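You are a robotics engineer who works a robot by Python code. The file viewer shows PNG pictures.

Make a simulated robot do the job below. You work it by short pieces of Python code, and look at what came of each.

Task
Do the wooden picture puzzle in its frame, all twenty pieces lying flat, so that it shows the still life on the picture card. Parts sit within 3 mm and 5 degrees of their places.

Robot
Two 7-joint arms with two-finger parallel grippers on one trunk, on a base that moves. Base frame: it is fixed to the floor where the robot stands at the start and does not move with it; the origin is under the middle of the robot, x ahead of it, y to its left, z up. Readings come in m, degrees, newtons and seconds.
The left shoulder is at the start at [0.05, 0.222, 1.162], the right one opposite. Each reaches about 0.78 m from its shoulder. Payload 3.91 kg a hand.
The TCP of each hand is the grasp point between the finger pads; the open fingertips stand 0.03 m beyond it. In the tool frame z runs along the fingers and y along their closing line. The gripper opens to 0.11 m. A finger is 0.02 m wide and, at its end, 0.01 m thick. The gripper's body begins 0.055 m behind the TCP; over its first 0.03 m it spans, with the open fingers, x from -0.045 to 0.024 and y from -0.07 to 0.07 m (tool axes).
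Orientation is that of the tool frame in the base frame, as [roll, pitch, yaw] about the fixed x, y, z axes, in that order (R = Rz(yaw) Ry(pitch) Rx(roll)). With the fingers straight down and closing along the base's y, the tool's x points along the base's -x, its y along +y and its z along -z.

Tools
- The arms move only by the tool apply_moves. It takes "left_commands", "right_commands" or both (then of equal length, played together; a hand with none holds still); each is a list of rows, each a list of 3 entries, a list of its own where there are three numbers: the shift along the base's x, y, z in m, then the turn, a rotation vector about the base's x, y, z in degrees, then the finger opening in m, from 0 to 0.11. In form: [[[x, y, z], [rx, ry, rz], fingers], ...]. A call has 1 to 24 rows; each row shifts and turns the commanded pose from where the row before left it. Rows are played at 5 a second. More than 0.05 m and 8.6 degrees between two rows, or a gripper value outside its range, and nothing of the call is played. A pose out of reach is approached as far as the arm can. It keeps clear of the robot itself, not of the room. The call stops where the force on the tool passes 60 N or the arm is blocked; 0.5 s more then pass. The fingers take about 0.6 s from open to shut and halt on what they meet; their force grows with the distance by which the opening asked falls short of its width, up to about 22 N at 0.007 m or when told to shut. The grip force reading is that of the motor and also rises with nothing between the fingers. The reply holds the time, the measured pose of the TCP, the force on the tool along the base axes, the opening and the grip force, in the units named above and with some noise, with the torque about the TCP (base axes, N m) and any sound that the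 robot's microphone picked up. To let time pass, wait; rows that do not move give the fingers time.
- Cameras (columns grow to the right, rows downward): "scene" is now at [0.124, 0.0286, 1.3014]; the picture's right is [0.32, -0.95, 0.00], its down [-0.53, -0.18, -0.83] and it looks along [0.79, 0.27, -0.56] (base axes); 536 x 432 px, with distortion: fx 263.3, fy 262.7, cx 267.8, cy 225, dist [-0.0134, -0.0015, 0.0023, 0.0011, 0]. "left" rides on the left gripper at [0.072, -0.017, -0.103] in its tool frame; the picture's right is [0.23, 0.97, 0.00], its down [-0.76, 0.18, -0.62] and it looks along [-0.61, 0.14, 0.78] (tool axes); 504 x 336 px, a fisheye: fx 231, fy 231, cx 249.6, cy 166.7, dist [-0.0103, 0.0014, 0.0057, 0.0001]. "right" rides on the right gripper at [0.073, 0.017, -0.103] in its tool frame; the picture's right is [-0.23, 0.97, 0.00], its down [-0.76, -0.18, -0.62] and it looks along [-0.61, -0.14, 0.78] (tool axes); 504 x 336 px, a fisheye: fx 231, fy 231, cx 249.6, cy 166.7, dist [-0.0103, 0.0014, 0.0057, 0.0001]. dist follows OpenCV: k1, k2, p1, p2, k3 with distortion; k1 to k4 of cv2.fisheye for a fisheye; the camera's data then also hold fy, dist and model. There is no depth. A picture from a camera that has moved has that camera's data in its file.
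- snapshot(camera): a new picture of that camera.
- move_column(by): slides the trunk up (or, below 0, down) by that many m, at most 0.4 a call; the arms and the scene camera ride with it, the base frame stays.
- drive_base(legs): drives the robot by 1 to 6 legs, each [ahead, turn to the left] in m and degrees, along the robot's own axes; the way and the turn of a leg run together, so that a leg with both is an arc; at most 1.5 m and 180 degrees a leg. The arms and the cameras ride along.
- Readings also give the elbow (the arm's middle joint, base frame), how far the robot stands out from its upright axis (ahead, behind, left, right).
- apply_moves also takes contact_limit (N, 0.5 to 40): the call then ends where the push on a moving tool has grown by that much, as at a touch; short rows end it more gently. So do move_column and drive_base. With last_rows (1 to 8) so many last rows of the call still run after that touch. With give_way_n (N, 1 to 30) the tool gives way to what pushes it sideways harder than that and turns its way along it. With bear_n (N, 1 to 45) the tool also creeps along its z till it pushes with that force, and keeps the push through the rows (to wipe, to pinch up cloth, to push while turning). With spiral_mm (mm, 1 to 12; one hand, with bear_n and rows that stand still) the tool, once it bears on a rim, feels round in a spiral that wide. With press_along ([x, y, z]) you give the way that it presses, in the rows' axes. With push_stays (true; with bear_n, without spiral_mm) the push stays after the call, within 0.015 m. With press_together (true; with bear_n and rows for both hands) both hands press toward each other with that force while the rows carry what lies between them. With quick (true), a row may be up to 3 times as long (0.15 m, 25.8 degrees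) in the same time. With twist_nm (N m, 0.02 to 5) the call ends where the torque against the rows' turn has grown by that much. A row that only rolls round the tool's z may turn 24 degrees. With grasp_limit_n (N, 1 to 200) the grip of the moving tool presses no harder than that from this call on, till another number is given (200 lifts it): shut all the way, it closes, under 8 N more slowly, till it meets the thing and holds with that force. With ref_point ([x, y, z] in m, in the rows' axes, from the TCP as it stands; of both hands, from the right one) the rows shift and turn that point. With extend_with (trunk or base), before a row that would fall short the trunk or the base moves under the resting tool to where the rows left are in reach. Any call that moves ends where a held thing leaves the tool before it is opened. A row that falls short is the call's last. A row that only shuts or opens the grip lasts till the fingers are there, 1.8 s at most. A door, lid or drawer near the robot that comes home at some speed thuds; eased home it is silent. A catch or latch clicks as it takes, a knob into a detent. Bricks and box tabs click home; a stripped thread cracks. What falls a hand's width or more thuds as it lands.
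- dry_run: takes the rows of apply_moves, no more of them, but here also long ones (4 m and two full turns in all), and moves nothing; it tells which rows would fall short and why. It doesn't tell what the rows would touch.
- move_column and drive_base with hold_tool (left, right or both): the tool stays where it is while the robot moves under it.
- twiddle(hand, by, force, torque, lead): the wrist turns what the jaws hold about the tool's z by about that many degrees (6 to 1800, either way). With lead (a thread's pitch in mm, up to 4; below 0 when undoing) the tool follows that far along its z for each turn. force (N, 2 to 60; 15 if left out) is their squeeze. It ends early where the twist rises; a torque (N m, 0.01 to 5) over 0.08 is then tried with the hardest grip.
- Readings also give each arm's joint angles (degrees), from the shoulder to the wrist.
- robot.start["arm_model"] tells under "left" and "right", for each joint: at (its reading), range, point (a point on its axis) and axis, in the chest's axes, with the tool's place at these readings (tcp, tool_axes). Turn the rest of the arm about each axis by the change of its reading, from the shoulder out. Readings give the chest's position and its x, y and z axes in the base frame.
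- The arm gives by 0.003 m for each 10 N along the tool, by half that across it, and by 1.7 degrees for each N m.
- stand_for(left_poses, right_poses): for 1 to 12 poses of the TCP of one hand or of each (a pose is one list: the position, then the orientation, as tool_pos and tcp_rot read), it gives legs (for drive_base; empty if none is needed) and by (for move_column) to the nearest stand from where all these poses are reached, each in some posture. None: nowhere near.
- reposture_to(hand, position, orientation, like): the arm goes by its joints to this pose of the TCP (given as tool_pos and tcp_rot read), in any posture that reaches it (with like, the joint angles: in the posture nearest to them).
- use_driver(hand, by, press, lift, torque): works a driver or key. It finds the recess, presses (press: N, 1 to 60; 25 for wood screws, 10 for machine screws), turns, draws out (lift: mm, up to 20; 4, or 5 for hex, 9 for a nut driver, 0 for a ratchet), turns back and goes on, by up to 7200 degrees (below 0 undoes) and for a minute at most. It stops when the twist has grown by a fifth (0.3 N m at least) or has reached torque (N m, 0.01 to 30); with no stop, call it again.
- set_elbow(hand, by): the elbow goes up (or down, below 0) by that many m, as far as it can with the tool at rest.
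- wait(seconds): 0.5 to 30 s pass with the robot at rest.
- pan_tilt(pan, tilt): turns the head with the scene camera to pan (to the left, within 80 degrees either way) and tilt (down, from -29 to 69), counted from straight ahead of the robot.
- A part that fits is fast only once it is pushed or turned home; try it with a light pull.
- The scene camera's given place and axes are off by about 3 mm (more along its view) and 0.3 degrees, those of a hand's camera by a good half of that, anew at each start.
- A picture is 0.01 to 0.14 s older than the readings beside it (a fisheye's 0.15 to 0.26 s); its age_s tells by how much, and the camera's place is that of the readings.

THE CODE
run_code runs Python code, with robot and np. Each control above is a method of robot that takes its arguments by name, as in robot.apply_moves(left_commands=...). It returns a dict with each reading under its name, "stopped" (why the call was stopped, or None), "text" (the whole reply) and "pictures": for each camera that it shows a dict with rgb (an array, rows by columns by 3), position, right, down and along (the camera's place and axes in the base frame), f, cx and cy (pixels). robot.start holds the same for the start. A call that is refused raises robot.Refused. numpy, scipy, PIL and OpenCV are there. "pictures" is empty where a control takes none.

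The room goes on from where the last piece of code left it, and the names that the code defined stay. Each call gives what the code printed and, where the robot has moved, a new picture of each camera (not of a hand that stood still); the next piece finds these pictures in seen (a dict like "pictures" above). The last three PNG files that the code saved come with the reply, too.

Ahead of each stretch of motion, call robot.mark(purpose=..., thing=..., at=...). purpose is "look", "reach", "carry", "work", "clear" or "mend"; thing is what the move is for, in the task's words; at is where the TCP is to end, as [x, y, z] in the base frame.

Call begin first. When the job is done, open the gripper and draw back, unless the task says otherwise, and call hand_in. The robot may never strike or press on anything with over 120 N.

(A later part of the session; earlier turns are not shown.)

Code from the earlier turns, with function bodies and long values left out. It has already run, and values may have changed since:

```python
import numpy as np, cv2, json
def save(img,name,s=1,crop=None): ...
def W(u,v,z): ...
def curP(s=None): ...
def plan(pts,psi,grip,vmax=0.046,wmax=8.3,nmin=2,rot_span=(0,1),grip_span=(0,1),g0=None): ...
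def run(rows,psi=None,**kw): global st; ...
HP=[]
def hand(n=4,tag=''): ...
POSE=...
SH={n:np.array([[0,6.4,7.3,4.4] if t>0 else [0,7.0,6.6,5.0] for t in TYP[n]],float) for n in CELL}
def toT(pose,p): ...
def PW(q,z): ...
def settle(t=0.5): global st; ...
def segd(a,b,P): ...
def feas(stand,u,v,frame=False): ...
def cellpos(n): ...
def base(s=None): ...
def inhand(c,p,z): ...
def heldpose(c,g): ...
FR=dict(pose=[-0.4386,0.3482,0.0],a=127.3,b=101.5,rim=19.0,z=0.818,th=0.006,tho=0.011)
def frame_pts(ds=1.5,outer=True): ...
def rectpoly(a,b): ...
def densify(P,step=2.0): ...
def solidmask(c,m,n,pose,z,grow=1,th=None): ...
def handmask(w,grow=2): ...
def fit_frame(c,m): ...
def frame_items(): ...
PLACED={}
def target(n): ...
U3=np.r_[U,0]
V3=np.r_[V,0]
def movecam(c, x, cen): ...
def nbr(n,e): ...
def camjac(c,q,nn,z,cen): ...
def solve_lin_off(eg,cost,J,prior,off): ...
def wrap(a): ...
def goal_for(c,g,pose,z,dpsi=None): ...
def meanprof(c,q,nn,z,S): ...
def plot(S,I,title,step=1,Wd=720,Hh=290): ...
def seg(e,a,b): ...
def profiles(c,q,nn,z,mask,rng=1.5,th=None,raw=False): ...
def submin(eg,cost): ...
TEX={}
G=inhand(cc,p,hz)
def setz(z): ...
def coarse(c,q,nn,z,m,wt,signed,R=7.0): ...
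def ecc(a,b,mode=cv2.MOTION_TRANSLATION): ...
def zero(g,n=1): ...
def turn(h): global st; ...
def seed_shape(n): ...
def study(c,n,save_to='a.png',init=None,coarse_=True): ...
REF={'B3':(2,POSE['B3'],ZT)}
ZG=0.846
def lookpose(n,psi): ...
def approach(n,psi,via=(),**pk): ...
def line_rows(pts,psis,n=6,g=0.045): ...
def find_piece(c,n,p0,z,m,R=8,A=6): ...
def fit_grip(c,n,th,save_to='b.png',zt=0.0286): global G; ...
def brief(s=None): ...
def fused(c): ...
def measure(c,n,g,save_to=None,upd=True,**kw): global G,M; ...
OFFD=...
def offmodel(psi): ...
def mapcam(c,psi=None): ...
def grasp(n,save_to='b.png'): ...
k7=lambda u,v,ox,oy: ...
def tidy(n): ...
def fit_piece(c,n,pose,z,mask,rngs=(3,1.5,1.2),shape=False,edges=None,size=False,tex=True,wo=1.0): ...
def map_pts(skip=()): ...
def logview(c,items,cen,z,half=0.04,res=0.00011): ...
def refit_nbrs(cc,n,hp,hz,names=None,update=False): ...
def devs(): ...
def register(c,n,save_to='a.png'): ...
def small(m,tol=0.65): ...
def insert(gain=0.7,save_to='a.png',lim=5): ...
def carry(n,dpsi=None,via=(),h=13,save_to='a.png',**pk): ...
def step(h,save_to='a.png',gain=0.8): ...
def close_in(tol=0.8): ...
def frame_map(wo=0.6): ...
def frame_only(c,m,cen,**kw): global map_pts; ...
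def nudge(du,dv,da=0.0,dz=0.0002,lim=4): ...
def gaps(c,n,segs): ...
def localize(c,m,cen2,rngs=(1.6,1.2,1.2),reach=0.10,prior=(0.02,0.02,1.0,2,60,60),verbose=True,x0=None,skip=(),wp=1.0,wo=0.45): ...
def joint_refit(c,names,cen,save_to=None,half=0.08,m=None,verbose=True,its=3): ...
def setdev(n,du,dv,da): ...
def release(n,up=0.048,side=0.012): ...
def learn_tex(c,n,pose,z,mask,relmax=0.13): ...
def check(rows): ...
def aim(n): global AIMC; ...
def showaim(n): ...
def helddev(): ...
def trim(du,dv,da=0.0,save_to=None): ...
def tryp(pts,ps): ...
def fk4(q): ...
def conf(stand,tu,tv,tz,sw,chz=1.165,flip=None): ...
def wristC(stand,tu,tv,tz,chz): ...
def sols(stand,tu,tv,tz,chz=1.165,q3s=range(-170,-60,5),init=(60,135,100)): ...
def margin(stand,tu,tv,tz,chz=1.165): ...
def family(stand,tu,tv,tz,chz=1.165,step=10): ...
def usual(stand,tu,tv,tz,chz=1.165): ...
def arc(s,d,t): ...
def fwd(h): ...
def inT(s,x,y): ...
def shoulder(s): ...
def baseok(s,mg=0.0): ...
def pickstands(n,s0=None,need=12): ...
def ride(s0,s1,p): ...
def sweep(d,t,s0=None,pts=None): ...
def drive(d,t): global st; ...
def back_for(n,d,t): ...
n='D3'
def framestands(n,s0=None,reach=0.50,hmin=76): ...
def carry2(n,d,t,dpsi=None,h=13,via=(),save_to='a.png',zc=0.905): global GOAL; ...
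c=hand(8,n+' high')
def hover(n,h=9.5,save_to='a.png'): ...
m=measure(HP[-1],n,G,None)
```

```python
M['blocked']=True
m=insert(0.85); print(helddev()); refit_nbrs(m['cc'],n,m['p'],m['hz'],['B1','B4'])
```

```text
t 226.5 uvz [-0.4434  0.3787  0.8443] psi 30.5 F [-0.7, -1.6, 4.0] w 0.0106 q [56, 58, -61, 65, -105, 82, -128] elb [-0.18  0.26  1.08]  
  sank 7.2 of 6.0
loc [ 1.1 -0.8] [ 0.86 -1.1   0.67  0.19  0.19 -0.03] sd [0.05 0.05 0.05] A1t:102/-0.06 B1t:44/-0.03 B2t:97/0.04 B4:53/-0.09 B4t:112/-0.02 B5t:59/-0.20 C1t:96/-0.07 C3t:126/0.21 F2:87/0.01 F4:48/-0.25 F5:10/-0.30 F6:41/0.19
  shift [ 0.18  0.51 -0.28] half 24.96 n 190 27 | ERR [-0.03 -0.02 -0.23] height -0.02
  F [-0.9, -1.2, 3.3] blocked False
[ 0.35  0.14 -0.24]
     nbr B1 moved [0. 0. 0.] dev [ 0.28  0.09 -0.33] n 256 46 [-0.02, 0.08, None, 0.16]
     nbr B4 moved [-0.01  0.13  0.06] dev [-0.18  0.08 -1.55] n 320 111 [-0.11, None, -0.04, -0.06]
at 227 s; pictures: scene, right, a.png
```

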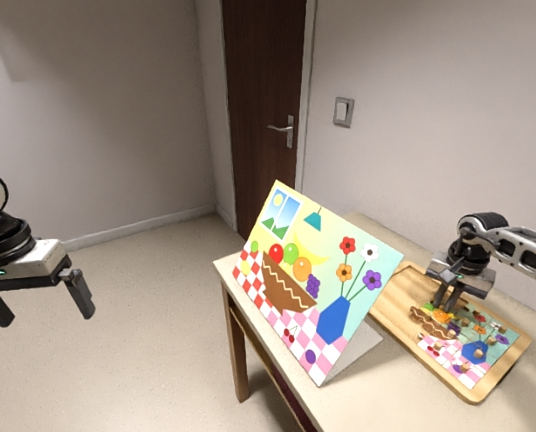

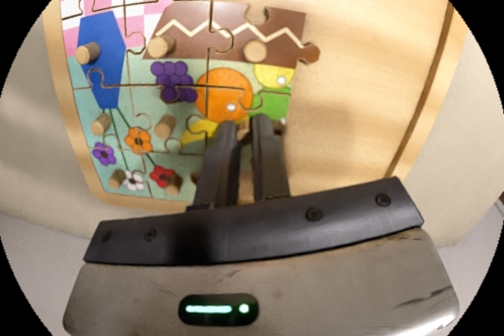

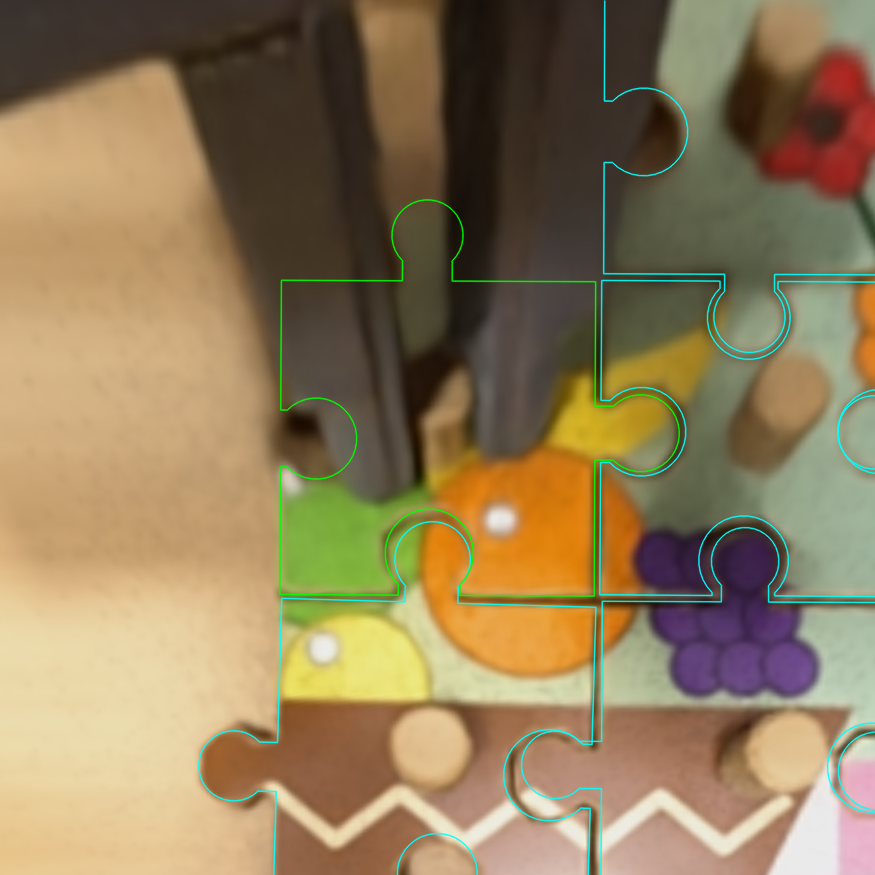

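```python
c=release(n); cc=register(c,n)
n='D4'; [print('  ',x) for x in pickstands(n)[:5]]
```

```text
t 228.5 uvz [-0.4314  0.3804  0.8896] psi 30.6 F [0.5, -0.3, 0.7] w 0.05 q [60, 63, -60, 71, -104, 88, -127] elb [-0.16  0.27  1.09]  
loc [ 0.1 -1.2] [ 0.13 -1.12  1.   -0.06  0.35 -0.02] sd [0.1  0.09 0.09] A1t:105/-0.13 B1t:51/-0.10 B2t:96/0.20 B4:55/-0.08 B4t:115/-0.00 B5:35/0.28 B5t:32/-0.00 C1t:95/0.16 C3t:126/0.09 D3:54/0.20 D3t:60/0.01 F1:60/0.21 F2:128/0.00 F4:54/-0.15 F5:42/0.15 F6:63/0.17
  dev {'C3': [0.37, -0.38, -1.04], 'B1': [0.6, 0.09, -0.87], 'B4': [-0.12, 0.35, -1.6], 'B5': [0.9, 1.37, -0.82], 'D3': [0.46, 0.54, -0.53]}
   (np.float64(0.82), np.float64(-0.05), -20, 13, [-0.139, -0.27, 59.2])
   (np.float64(1.05), np.float64(-0.125), -15, 12, [-0.073, -0.306, 64.2])
   (np.float64(1.34), np.float64(-0.125), -25, 15, [-0.08, -0.315, 54.2])
   (np.float64(1.41), np.float64(-0.225), -10, 12, [0.018, -0.348, 69.2])
   (np.float64(1.64), np.float64(-0.3), -5, 12, [0.09, -0.371, 74.2])
at 229 s; pictures: scene, right, a.png
```

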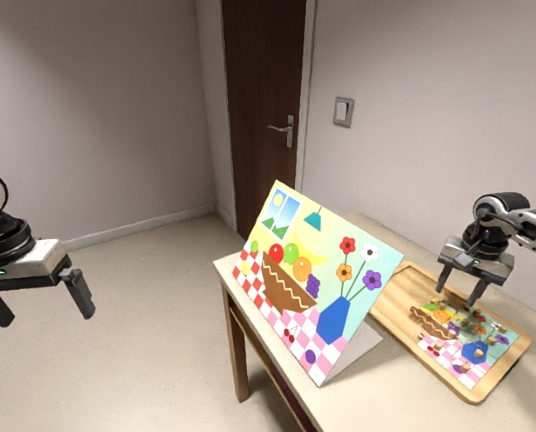

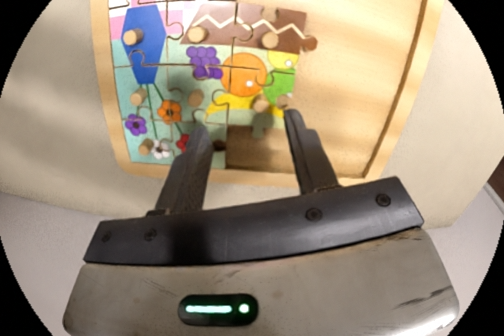

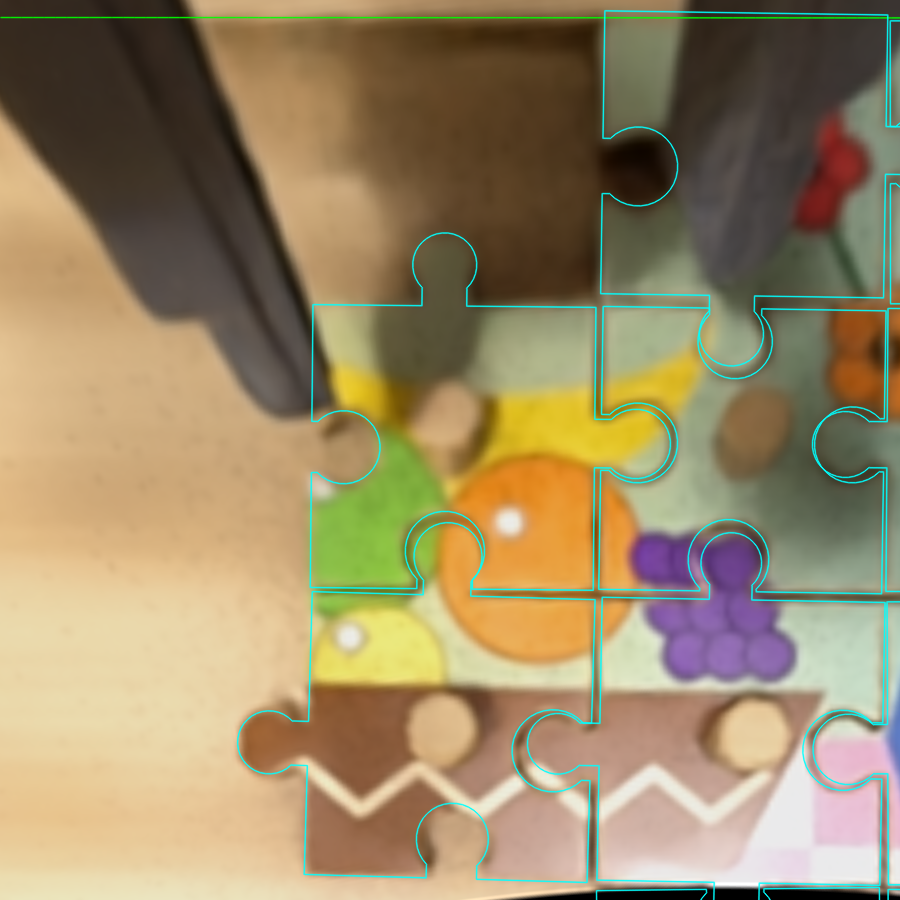

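```python
setdev('B5',0.82,0.15,-0.1); setdev('B1',0.33,0.07,-0.4); setdev('D3',0.38,0.25,-0.3); setdev('B4',-0.17,0.12,-1.55); setdev('C3',0.32,-0.1,-0.55)
sweep(-0.13,-24)
back_for(n,-0.13,-24)
def trypick(n,pss,via=()):
    gp=PW(np.array(POSE[n][:2]),ZG)
    for ps in pss:
        rows=plan([np.array(W(*v)) for v in via]+[lookpose(n,ps)],ps,0.045); k=len(rows)
        lp=lookpose(n,ps); rows2=rows+[[[float(x) for x in (gp-lp)/2],[0,0,0],0.03]]*2+[[[0,0,0.03],[0,0,0],0.03]]*2
        print(ps,k,check(rows2)[:150])
trypick(n,(20,10,0,-10,-20,-40),[(0.1,0.3,0.905)])
```

```text
[-0.151 -0.257 73.2  ] True {'hand': [-0.34, 0.39], 'elb': [-0.08, 0.25], 'left': [-0.68, -0.29]}
   [-0.124 -0.274 67.2  ] True {'hand': [-0.24, 0.39], 'elb': [0.0, 0.23], 'left': [-0.65, -0.26]}
   [-0.098 -0.294 61.2  ] True {'hand': [-0.14, 0.38], 'elb': [0.08, 0.19], 'left': [-0.62, -0.22]}
   [-0.075 -0.317 55.2  ] True {'hand': [-0.05, 0.35], 'elb': [0.15, 0.15], 'left': [-0.59, -0.19]}
t 230.9 uvz [-0.0538  0.3536  0.8899] psi 6.9 F [-0.3, 0.0, 1.0] w 0.05 q [59, 63, -60, 71, -104, 88, -127] elb [0.15 0.15 1.1 ]  
   base [-0.0745 -0.3192 55.2   ] wanted [-0.0748 -0.3166 55.2   ] None
20 13 right hand would fall short: row 12, 13, 17 (row 12: joint 2, 7 at its end (1 is at the shoulder); short by 0.01 m and 0.0 degrees; another posture of
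10 13 right hand would fall short: row 17 (row 17: joint 2, 7 at its end (1 is at the shoulder); short by 0.006 m and 0.0 degrees; another posture of the ar
0 13 every row is in reach
-10 13 every row is in reach
-20 13 every row is in reach
-40 13 every row is in reach
at 231 s; pictures: scene, right, left
```

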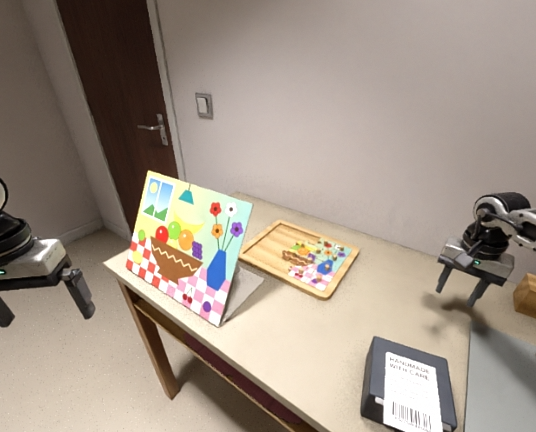

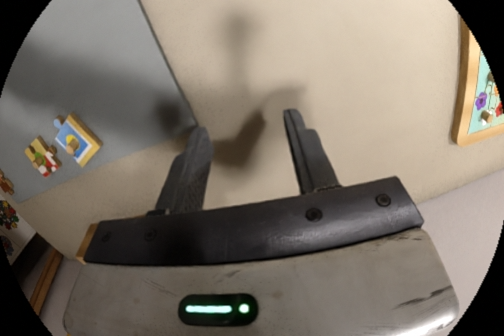

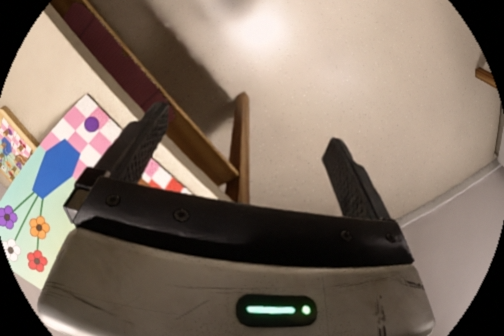

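```python
c=approach(n,-15,via=[(0.12,0.28,0.90)]); p,z=study(c,n,'b.png')
[print(x) for x in framestands(n,reach=0.52)[:6]]
```

```text
t 234.7 uvz [0.324  0.0633 0.8798] psi -15.0 F [0.1, 0.1, 0.1] w 0.0454 q [49, 140, -111, 116, -74, 35, -149] elb [ 0.32 -0.11  1.3 ]  
  study D4 [ 0.3208  0.0472 -1.0627] z 0.8172 n 288 mad 0.11 [0.01, 0.08, -0.01, -0.0] tex 76 {0: [-2.5, 5.9, 7.2], 2: [0.3, 6.3, 7.2], 3: [-1.9, 6.6, 5.7]}
     mate 0 B5 [-2.4  7.   6.3]
     mate 3 D3 [-1.8  5.7  7.3]
(1.4, 0.155, 22.0, 0.52, [-0.199, -0.229, 77.2], [-0.151, -0.007])
(1.46, 0.155, 24.0, 0.515, [-0.2, -0.231, 79.2], [-0.16, -0.008])
(1.49, 0.15, 26.0, 0.516, [-0.198, -0.237, 81.2], [-0.165, -0.011])
(1.52, 0.145, 28.0, 0.517, [-0.195, -0.242, 83.2], [-0.17, -0.015])
(1.56, 0.14, 30.0, 0.518, [-0.192, -0.246, 85.2], [-0.175, -0.019])
(1.59, 0.135, 32.0, 0.519, [-0.189, -0.251, 87.2], [-0.18, -0.024])
at 235 s; pictures: scene, right, b.png
```

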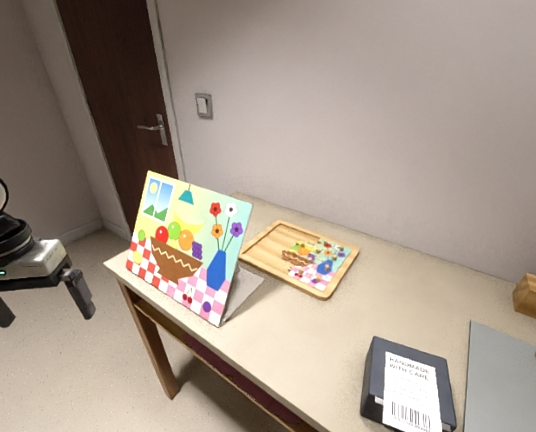

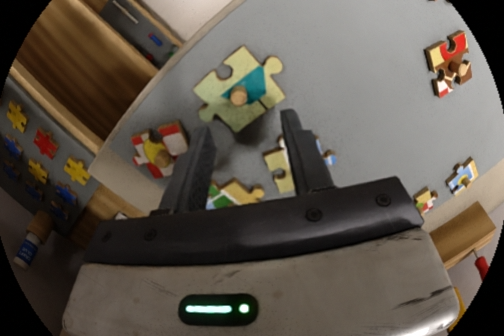

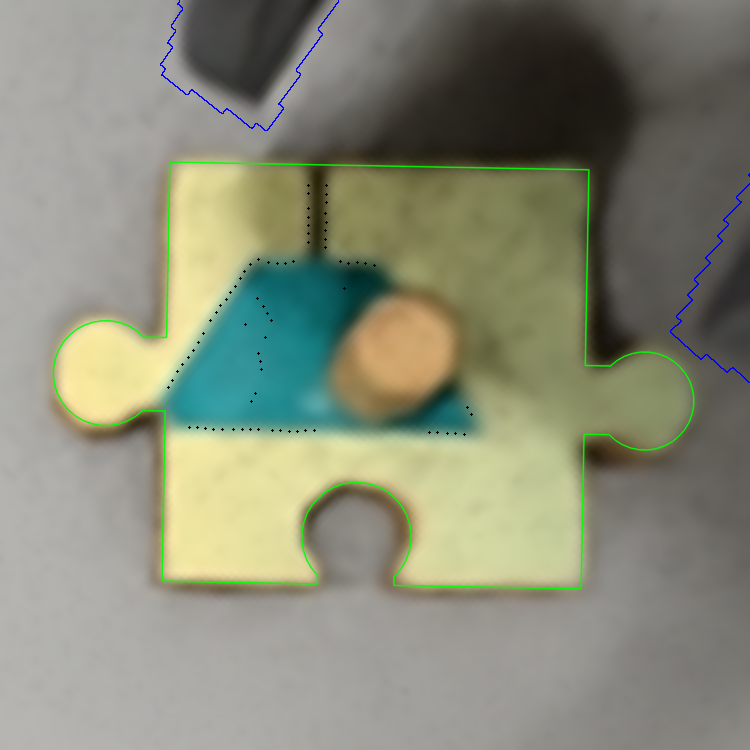

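```python
def droptex(n,boxes):
    p=REF[n][1]; q=toT(p,TEX[n][0])-p[:2]; x=(q[:,0]+0.045)/0.00012; y=(0.045-q[:,1])/0.00012; keep=np.ones(len(q),bool)
    for x0,y0,x1,y1 in boxes: keep&=~((x>x0)&(x<x1)&(y>y0)&(y<y1))
    TEX[n]=tuple(a[keep] for a in TEX[n]); print('  tex',keep.sum())
droptex(n,[(238,290,280,410),(335,280,355,300)])
pg=grasp(n)
carry2(n,0.147,27)
def high(n,names=None):
    c=hand(8,n+' high'); m=measure(c,n,G,None); m=measure(c,n,G,'a.png',verbose=False)
    refit_nbrs(m['cc'],n,m['p'],m['hz'],names); showaim(n); return m
m=high(n)
```

```text
tex 64
t 238.4 uvz [0.3217 0.0495 0.8456] psi -15.0 F [-1.1, -0.7, 0.7] w 0.0303 q [51, 136, -118, 116, -79, 29, -144] elb [ 0.32 -0.1   1.28] stopped in row 10 (right hand): the force on the tool changed by as much as 
  grasp touched True dz -1.2
t 239.9 uvz [0.3215 0.0514 0.8458] psi -14.9 F [1.7, 1.2, 3.0] w 0.0107 q [50, 136, -118, 116, -80, 29, -144] elb [ 0.33 -0.09  1.29]  
  G [ 3.54 -2.18 29.2 ] theta -1.02 half 25.24 n 228 27 mad 0.15 [0.02, 0.33, 0.1, 0.04]
  to [0.012 0.387] psi -13.9 13 every row is in reach
t 243.0 uvz [0.0137 0.3867 0.904 ] psi -40.8 F [-0.2, 0.0, 0.1] w 0.0107 q [54, 65, -47, 63, -107, 91, -92] elb [0.16 0.14 1.09]  
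   [-0.101 -0.294 61.95 ] True {'hand': [-0.1, 0.42], 'elb': [0.08, 0.19], 'left': [-0.62, -0.23]}
   [-0.13  -0.272 68.7  ] True {'hand': [-0.21, 0.43], 'elb': [-0.01, 0.23], 'left': [-0.66, -0.27]}
   [-0.162 -0.254 75.45 ] True {'hand': [-0.32, 0.44], 'elb': [-0.1, 0.26], 'left': [-0.69, -0.31]}
   [-0.196 -0.239 82.2  ] True {'hand': [-0.44, 0.43], 'elb': [-0.19, 0.28], 'left': [-0.71, -0.36]}
t 244.9 uvz [-0.4291  0.4321  0.9047] psi -14.4 F [1.1, -0.7, -0.6] w 0.0107 q [54, 65, -47, 63, -107, 91, -92] elb [-0.18  0.28  1.1 ]  
   base [-0.1979 -0.2398 81.5   ] wanted [-0.1958 -0.2394 82.2   ] None
loc [1.5 0.3] [ 1.76  0.27 -0.08 -0.13  0.28 -0.15] sd [0.07 0.05 0.12] A1t:108/-0.18 A4t:51/0.23 B1t:51/0.15 B2t:106/-0.06 B3t:73/0.12 B4t:45/-0.04 B5:13/0.41 B5t:28/0.03 C1t:94/-0.14 C3t:126/0.11 D3:67/0.23 D3t:62/0.11 F1:68/0.04 F2:17/-0.01 F4:67/-0.19 F5:40/-0.18
  shift [0.3  0.17 0.01] half 25.36 n 227 26 | ERR [11.73  2.16 -0.45] height 59.98
  shift [0.16 0.09 0.02] half 25.37 n 227 26 | ERR [11.81  2.21 -0.44] height 59.98
     nbr B5 moved [-0.36 -0.19  0.23] dev [ 0.46 -0.04  0.13] n 171 18 [0.07, None, 0.11, 0.0]
     nbr D3 moved [ 0.05  0.25 -0.13] dev [ 0.43  0.5  -0.43] n 351 66 [0.18, 0.08, 0.23, 0.01]
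aim [0.52 0.07 0.01] clearance 0.62
at 245 s; pictures: scene, right, left, b.png, a.png
```

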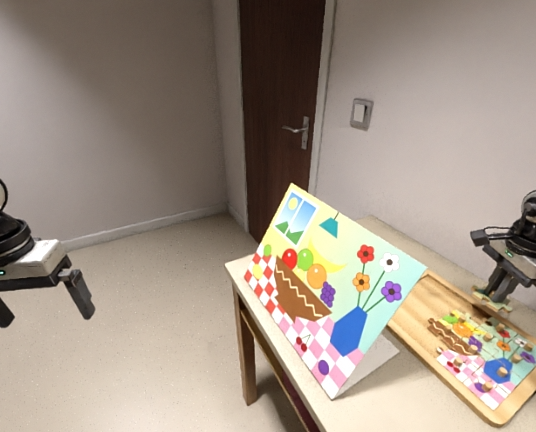

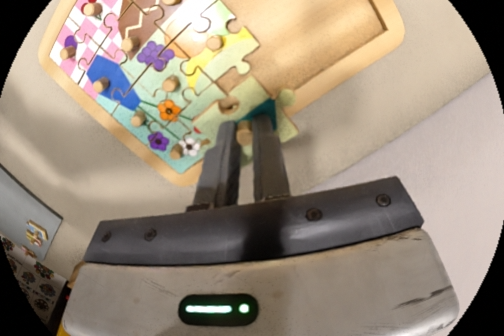

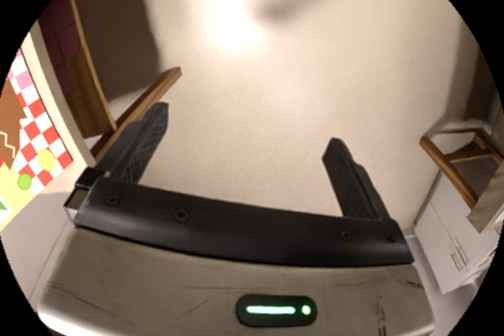

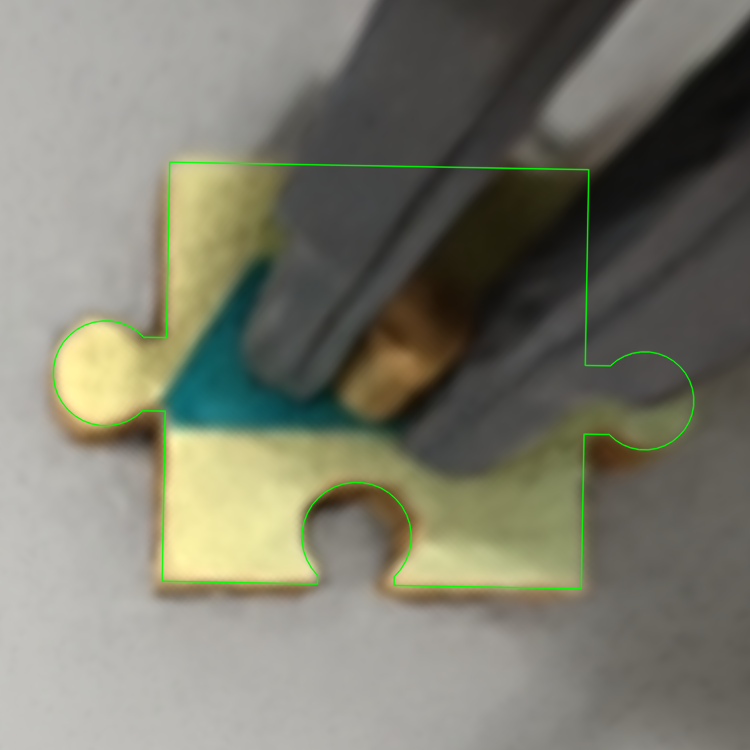

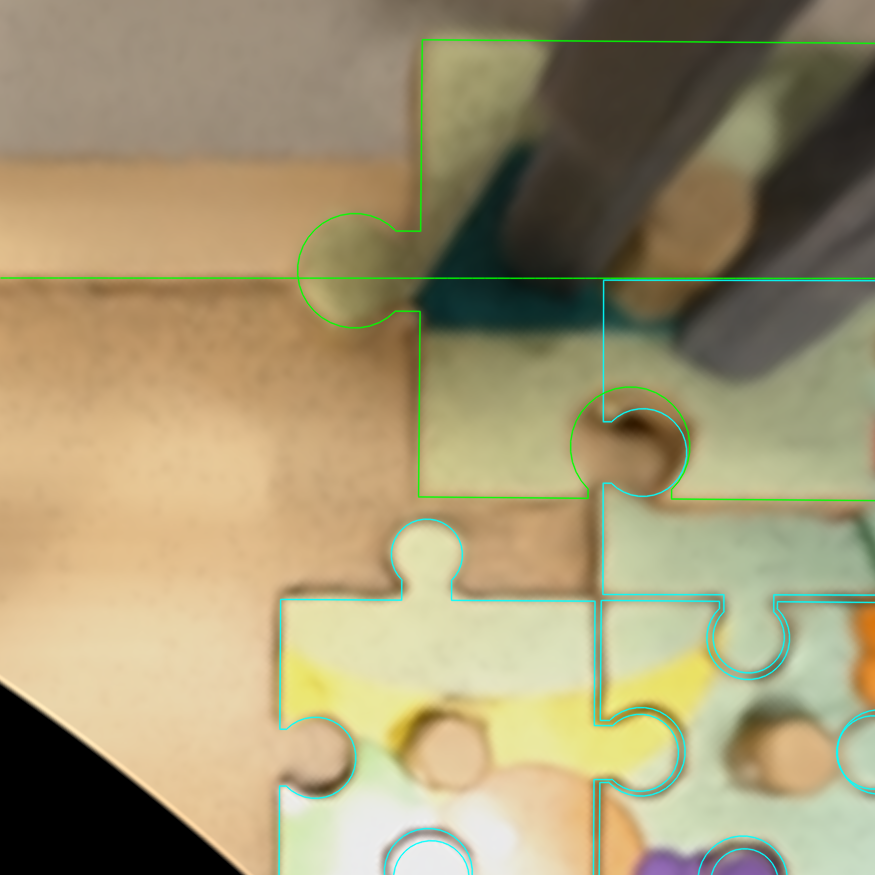

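```python
setdev('D3',0.42,0.42,-0.4); setdev('B5',0.68,0.1,0.0)
def place(n,tol=0.7):
    m=hover(n); print('  dev',helddev())
    if not small(m,tol): m=step(min(8.0,m['h'])); print('  dev',helddev())
    if not small(m,1.0): print('  NOT aligned yet'); return m
    m=insert(0.75); print('  dev',helddev()); refit_nbrs(m['cc'],n,m['p'],m['hz']); return m
m=place(n)
```

```text
t 246.6 uvz [-0.4425  0.4291  0.8547] psi -13.7 F [-0.4, 1.1, 0.5] w 0.0107 q [51, 60, -49, 57, -109, 85, -94] elb [-0.21  0.27  1.08]  
  reading-goal [-1.4 -0.6  0.7]
loc [1.  0.3] [ 1.11  0.24  0.13 -0.05  0.26 -0.14] sd [0.07 0.05 0.09] A1t:102/-0.23 A4:15/0.68 A4t:48/0.24 B1t:50/0.16 B2t:105/-0.00 B3t:42/0.12 B4:17/-0.61 B4t:69/0.07 B5t:44/-0.03 C1t:95/-0.14 C3t:128/0.08 D3:36/0.18 D3t:56/0.14 F1:66/0.05 F2:25/-0.32 F4:59/-0.36 F5:41/-0.02 F6:10/0.35
  shift [ 0.54 -0.14 -0.7 ] half 25.82 n 230 27 | ERR [-1.33 -0.13 -0.55] height 9.86
  dev [-0.85  0.01 -0.57]
t 247.6 uvz [-0.4419  0.4306  0.8511] psi -13.2 F [0.5, -0.5, 0.0] w 0.0107 q [51, 61, -49, 57, -108, 85, -94] elb [-0.2   0.27  1.08]  
loc [ 2.5 -0.1] [ 1.91 -0.01  1.1  -0.07  0.22 -0.16] sd [0.07 0.05 0.08] A1t:99/-0.19 A4:11/1.12 A4t:47/0.24 B1t:50/0.12 B2t:106/0.00 B3t:38/0.13 B4:11/-0.70 B4t:68/0.09 B5t:43/-0.04 C1t:96/-0.20 C3t:128/0.04 D3:36/0.20 D3t:53/0.14 F1:67/0.15 F2:24/0.05 F4:58/-0.36 F5:42/-0.16 F6:10/0.00
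  shift [-0.15 -0.07  0.01] half 25.7 n 230 27 | ERR [ 0.29  0.4  -0.13] height 7.65
  asked [ 1.03  0.09 -1.86] got [ 1.62  0.53 -2.21]
  dev [ 0.76  0.54 -0.15]
t 250.0 uvz [-0.4414  0.4305  0.8451] psi -13.4 F [-1.7, 0.7, 4.2] w 0.0107 q [50, 60, -49, 56, -108, 84, -95] elb [-0.2   0.27  1.07]  
  sank 6.0 of 7.6
loc [ 1.  -0.6] [ 1.09 -0.57  0.31 -0.15  0.06 -0.09] sd [0.07 0.05 0.08] A1t:100/-0.13 A4:12/0.99 A4t:48/0.27 B1t:50/0.04 B2t:105/-0.02 B3t:37/0.31 B4:12/-0.69 B4t:68/-0.06 B5t:41/0.02 C1t:95/-0.08 C3t:128/0.03 D3:36/0.01 D3t:55/0.05 F1:67/0.02 F2:25/-0.07 F4:53/-0.19 F5:42/0.08 F6:10/0.01
  shift [-0.53  0.25  0.18] half 25.2 n 228 26 | ERR [-0.27  0.22  0.06] height -0.18
  F [-1.1, -0.9, 4.1] blocked False
  dev [0.2  0.36 0.03]
     nbr B5 moved [ 0.21  0.19 -0.17] dev [ 0.89  0.29 -0.17] n 195 46 [0.34, None, None, -0.09]
     nbr D3 moved [-0.01 -0.37 -0.15] dev [ 0.41  0.05 -0.55] n 291 60 [0.16, None, -0.0, 0.02]
at 251 s; pictures: scene, right, a.png
```

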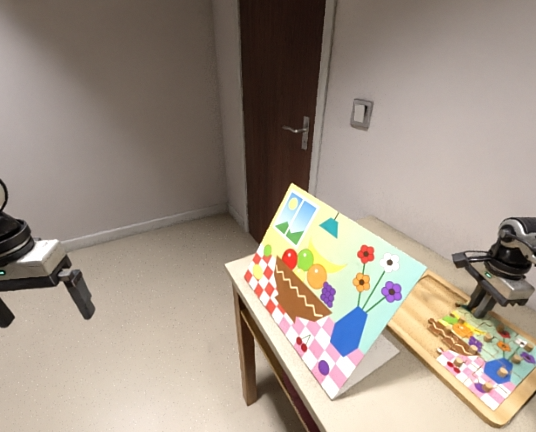

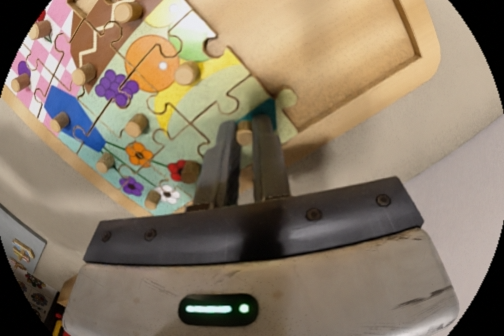

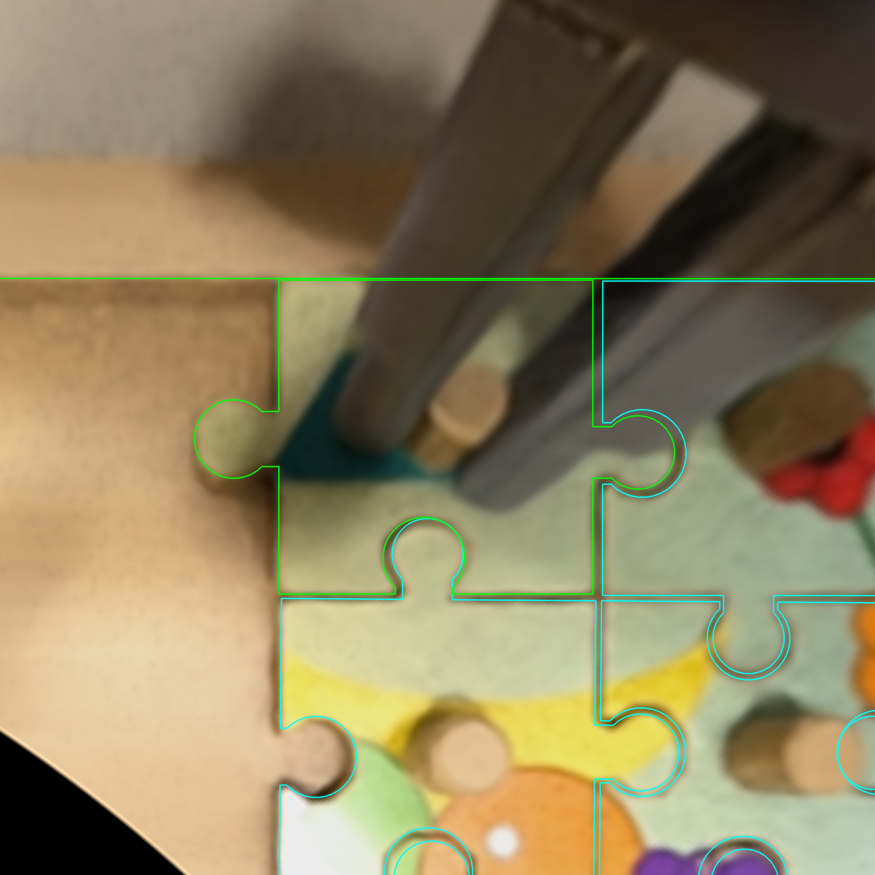

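```python
c=release(n); keepP=dict(PLACED); cc=register(c,n); print({b:v for b,v in devs().items()})
n='A5'; [print('  ',x) for x in pickstands(n,need=20)[:5]]
```

```text
t 252.4 uvz [-0.4286  0.43    0.8899] psi -13.4 F [-0.1, -0.6, 0.0] w 0.0499 q [52, 66, -48, 64, -106, 89, -92] elb [-0.18  0.28  1.09]  
loc [1.6 0. ] [ 1.58  0.01  0.14 -0.07  0.06 -0.1 ] sd [0.11 0.08 0.12] A1t:105/-0.08 A4t:48/0.37 B1t:51/-0.26 B2t:106/-0.05 B3t:73/0.24 B4t:44/0.01 B5t:25/-0.19 C1t:80/-0.12 C3t:129/0.11 D3:31/0.28 D3t:62/0.02 D4:35/0.04 D4t:61/-0.07 F1:63/-0.03 F2:20/-0.04 F4:64/-0.13 F5:63/-0.20
  dev {'B1': [1.04, 0.24, -0.58], 'B5': [1.13, 0.27, -0.13], 'D3': [0.75, 0.02, -0.25], 'D4': [0.25, 0.13, 0.15]}
{'B3': [0.35, -0.6, -0.1], 'A4': [0.13, -0.5, 0.65], 'A1': [0.3, -0.6, 0.3], 'C3': [0.32, -0.1, -0.55], 'B2': [0.15, -0.03, -0.39], 'B1': [1.04, 0.24, -0.58], 'C1': [0.72, 0.0, 0.1], 'B4': [-0.17, 0.12, -1.55], 'B5': [1.13, 0.27, -0.13], 'D3': [0.75, 0.02, -0.25], 'D4': [0.25, 0.13, 0.15]}
   (np.float64(1.14), np.float64(-0.2), -5, 22, [-0.014, -0.318, 76.5])
   (np.float64(1.29), np.float64(-0.2), -10, 25, [-0.018, -0.326, 71.5])
   (np.float64(1.43), np.float64(-0.2), -15, 24, [-0.022, -0.333, 66.5])
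   (np.float64(1.5), np.float64(-0.3), 0, 20, [0.083, -0.345, 81.5])
   (np.float64(1.95), np.float64(-0.275), -20, 33, [0.037, -0.379, 61.5])
at 253 s; pictures: scene, right, a.png
```

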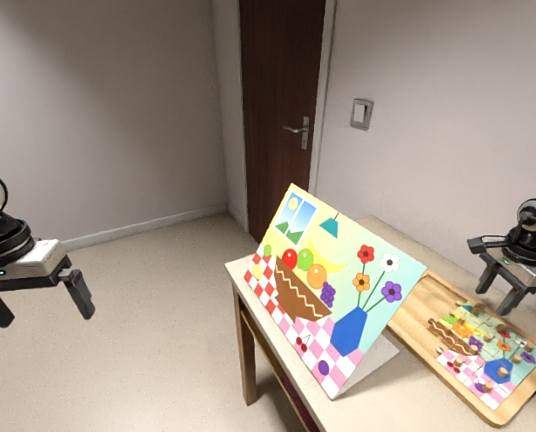

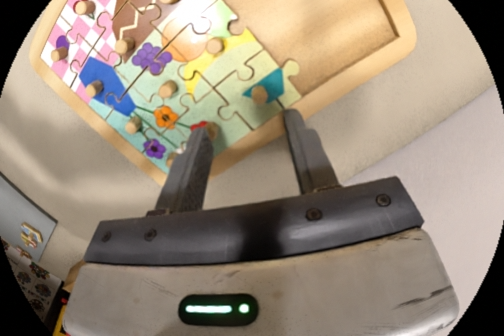

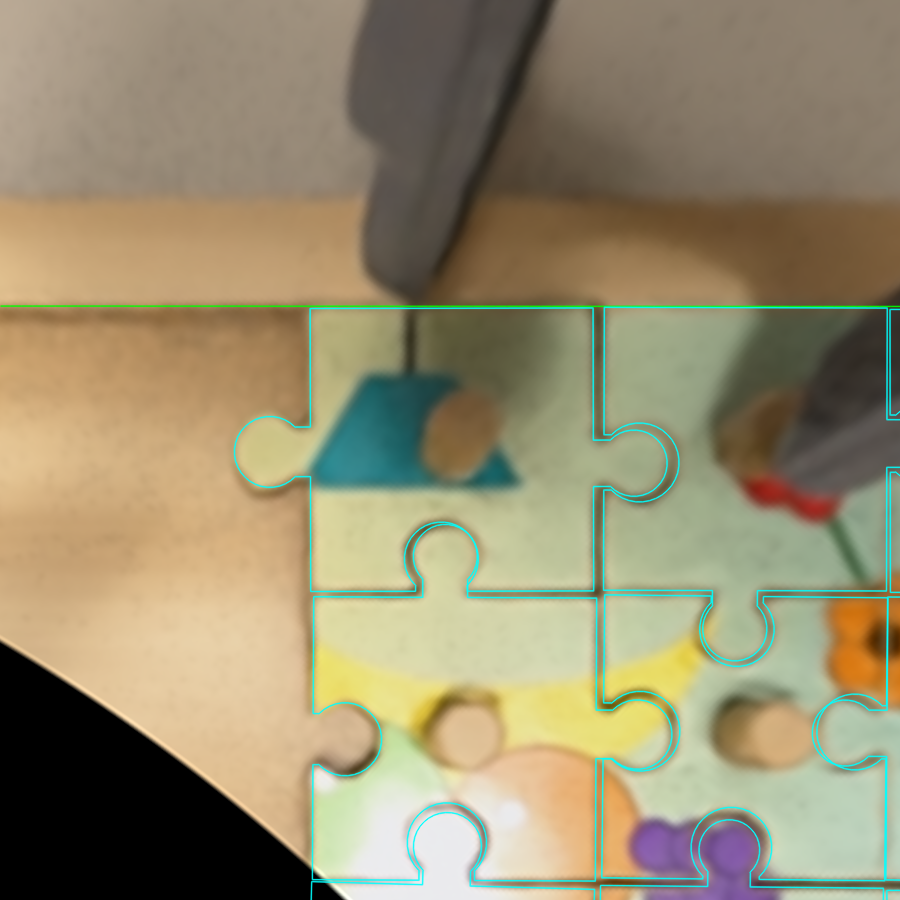

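```python
setdev('B1',0.5,0.1,-0.45); setdev('B5',0.9,0.2,-0.1); setdev('D3',0.55,0.1,-0.35); setdev('D4',0.22,0.2,0.1)
sweep(-0.21,-11)
back_for(n,-0.21,-11)
trypick(n,(-95,),[(0.15,0.32,0.905)])
c=approach(n,-95,via=[(0.15,0.32,0.905)]); p,z=study(c,n,'b.png')
[print(x) for x in framestands(n,reach=0.46,hmin=72)[:6]]
```

```text
[-0.15  -0.259 78.75 ] True {'hand': [-0.35, 0.42], 'elb': [-0.11, 0.26], 'left': [-0.67, -0.35]}
   [-0.102 -0.281 76.   ] True {'hand': [-0.27, 0.41], 'elb': [-0.04, 0.23], 'left': [-0.62, -0.35]}
   [-0.055 -0.305 73.25 ] True {'hand': [-0.19, 0.39], 'elb': [0.04, 0.21], 'left': [-0.58, -0.35]}
   [-0.01  -0.332 70.5  ] True {'hand': [-0.11, 0.37], 'elb': [0.11, 0.18], 'left': [-0.53, -0.35]}
t 254.8 uvz [-0.1108  0.3722  0.8896] psi -24.7 F [-0.2, -0.9, 0.5] w 0.0499 q [52, 65, -48, 64, -106, 89, -92] elb [0.1  0.18 1.09]  
   base [-0.0165 -0.3261 70.5   ] wanted [-0.0099 -0.3318 70.5   ] None
-95 14 every row is in reach
t 258.7 uvz [0.4322 0.3014 0.8829] psi -95.2 F [0.2, 0.6, -0.8] w 0.0456 q [62, 110, -132, 40, -24, 62, -107] elb [0.28 0.09 1.19]  
  study A5 [0.4215 0.3042 1.3052] z 0.8170 n 273 mad 0.21 [-0.19, 0.63, -0.23, 0.12] tex 65 {0: [1.8, 6.8, 6.3], 1: [-0.9, 5.4, 7.1], 2: [-1.6, 6.6, 5.6]}
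     mate 0 A4 [1.6 5.7 6.9]
     mate 1 B4 [-1.   6.4  7. ]
(0.88, 0.165, 2.0, 0.459, [-0.156, -0.241, 72.1], [-0.089, -0.024])
(0.91, 0.16, 4.0, 0.457, [-0.153, -0.246, 74.1], [-0.094, -0.026])
(0.95, 0.145, 8.0, 0.459, [-0.143, -0.258, 78.1], [-0.098, -0.035])
(0.95, 0.155, 6.0, 0.455, [-0.15, -0.251, 76.1], [-0.098, -0.029])
(0.99, 0.14, 10.0, 0.457, [-0.14, -0.262, 80.1], [-0.103, -0.038])
(1.02, 0.135, 12.0, 0.456, [-0.136, -0.267, 82.1], [-0.107, -0.041])
at 259 s; pictures: scene, right, left, b.png
```

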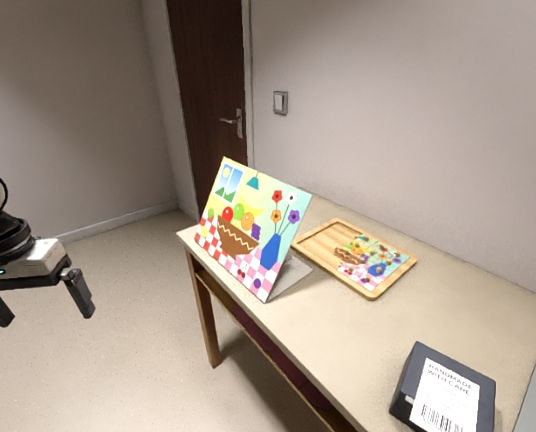

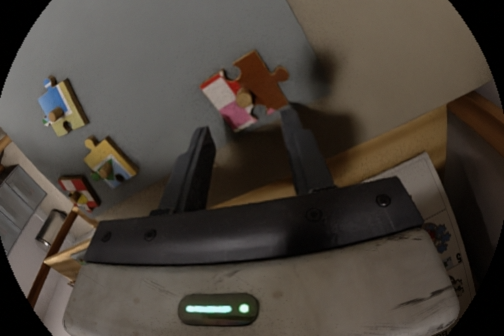

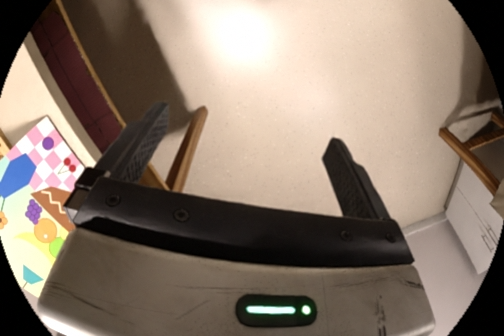

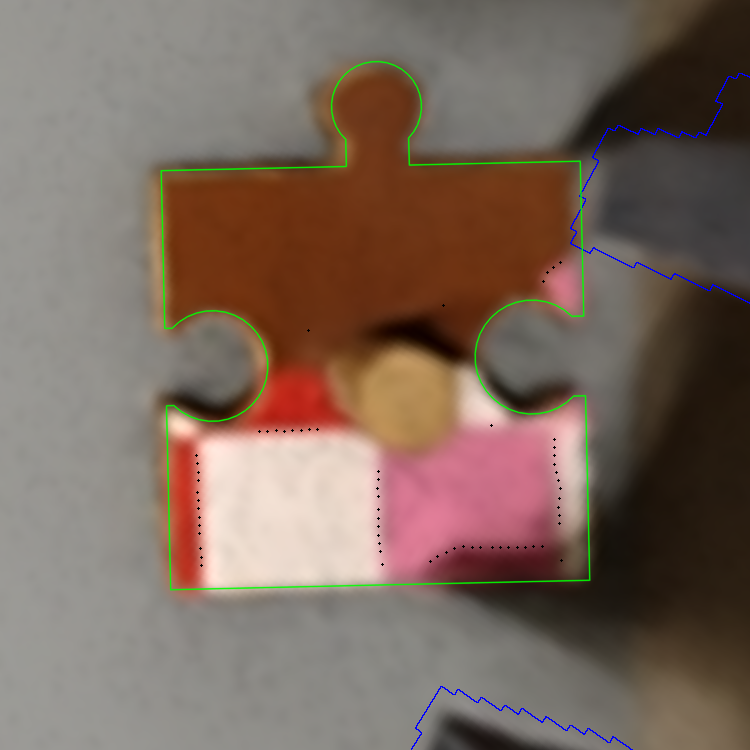

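```python
droptex(n,[(420,535,570,570),(300,320,315,340),(435,298,450,312)])
s=arc(base(),0.172,5.5); print(s,baseok(s,0.008),usual(s,*POSE['C2'][:2],0.885),np.linalg.norm(shoulder(s)-target('C2')[:2]))
pg=grasp(n)
carry2(n,0.172,5.5,via=[(0.1,0.32,0.905)])
m=high(n)
```

```text
tex 48
[-0.165  -0.2419 75.6   ] True 8 0.5125917751166751
t 261.8 uvz [0.426  0.3043 0.846 ] psi -95.2 F [-0.1, -0.2, 0.8] w 0.0301 q [74, 107, -144, 39, -25, 58, -106] elb [0.28 0.09 1.17] stopped in row 8 (right hand): the force on the tool changed by as much as  
  grasp touched True dz -0.2
t 263.2 uvz [0.4261 0.3042 0.8461] psi -95.2 F [0.5, -0.1, 0.5] w 0.0107 q [74, 107, -143, 39, -25, 58, -106] elb [0.28 0.09 1.17]  
  G [ 4.51 -2.15 29.2 ] theta 1.01 half 25.27 n 212 21 mad 0.22 [-0.83, 0.07, -0.19, 0.03]
  to [-0.238  0.211] psi -96.2 18 every row is in reach
t 267.3 uvz [-0.2388  0.211   0.9041] psi -101.4 F [-0.5, -0.8, 1.5] w 0.0107 q [-59, 137, 27, 90, -61, 52, 16] elb [-0.01  0.16  1.26]  
   [-0.052 -0.303 71.475] True {'hand': [-0.29, 0.23], 'elb': [-0.06, 0.19], 'left': [-0.58, -0.33]}
   [-0.089 -0.282 72.85 ] True {'hand': [-0.34, 0.24], 'elb': [-0.11, 0.21], 'left': [-0.61, -0.32]}
   [-0.127 -0.261 74.225] True {'hand': [-0.39, 0.26], 'elb': [-0.16, 0.23], 'left': [-0.65, -0.31]}
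   [-0.165 -0.242 75.6  ] True {'hand': [-0.44, 0.27], 'elb': [-0.21, 0.25], 'left': [-0.69, -0.31]}
t 268.9 uvz [-0.4309  0.2662  0.9026] psi -95.7 F [-0.1, -0.9, -0.6] w 0.0107 q [-59, 137, 27, 90, -61, 52, 16] elb [-0.2   0.24  1.26]  
   base [-0.1571 -0.2496 75.9   ] wanted [-0.165  -0.2419 75.6   ] None
loc [3.6 1.4] [ 2.79  1.35  1.09 -0.27 -0.03 -0.3 ] sd [0.09 0.04 0.15] A1t:97/-0.28 A4t:14/-0.16 B1t:41/-0.06 B2t:101/-0.01 B3t:43/0.16 B4:71/-0.20 B4t:121/0.06 B5t:49/0.09 C1t:96/0.11 C3t:125/0.00 D3:18/0.43 D3t:55/0.05 D4t:16/0.01 F3:65/-0.08 F4:54/0.12 F5:40/-0.03 F7:40/-0.14
  shift [-0.35 -0.2   0.83] half 24.98 n 213 21 | ERR [ 6.09 -5.1   1.12] height 59.16
  shift [-0.04  0.03  0.12] half 24.99 n 213 21 | ERR [ 6.07 -5.09  1.18] height 59.16
     nbr A4 moved [-0.29 -0.01 -2.4 ] dev [-0.16 -0.51 -1.75] n 94 12 [0.05, 0.01, None, None]
     nbr B4 moved [0.08 0.14 0.35] dev [-0.09  0.26 -1.2 ] n 409 122 [-0.37, 0.28, 0.18, -0.21]
aim [-0.17 -0.22 -0.  ] clearance 0.29
at 269 s; pictures: scene, right, left, b.png, a.png
```

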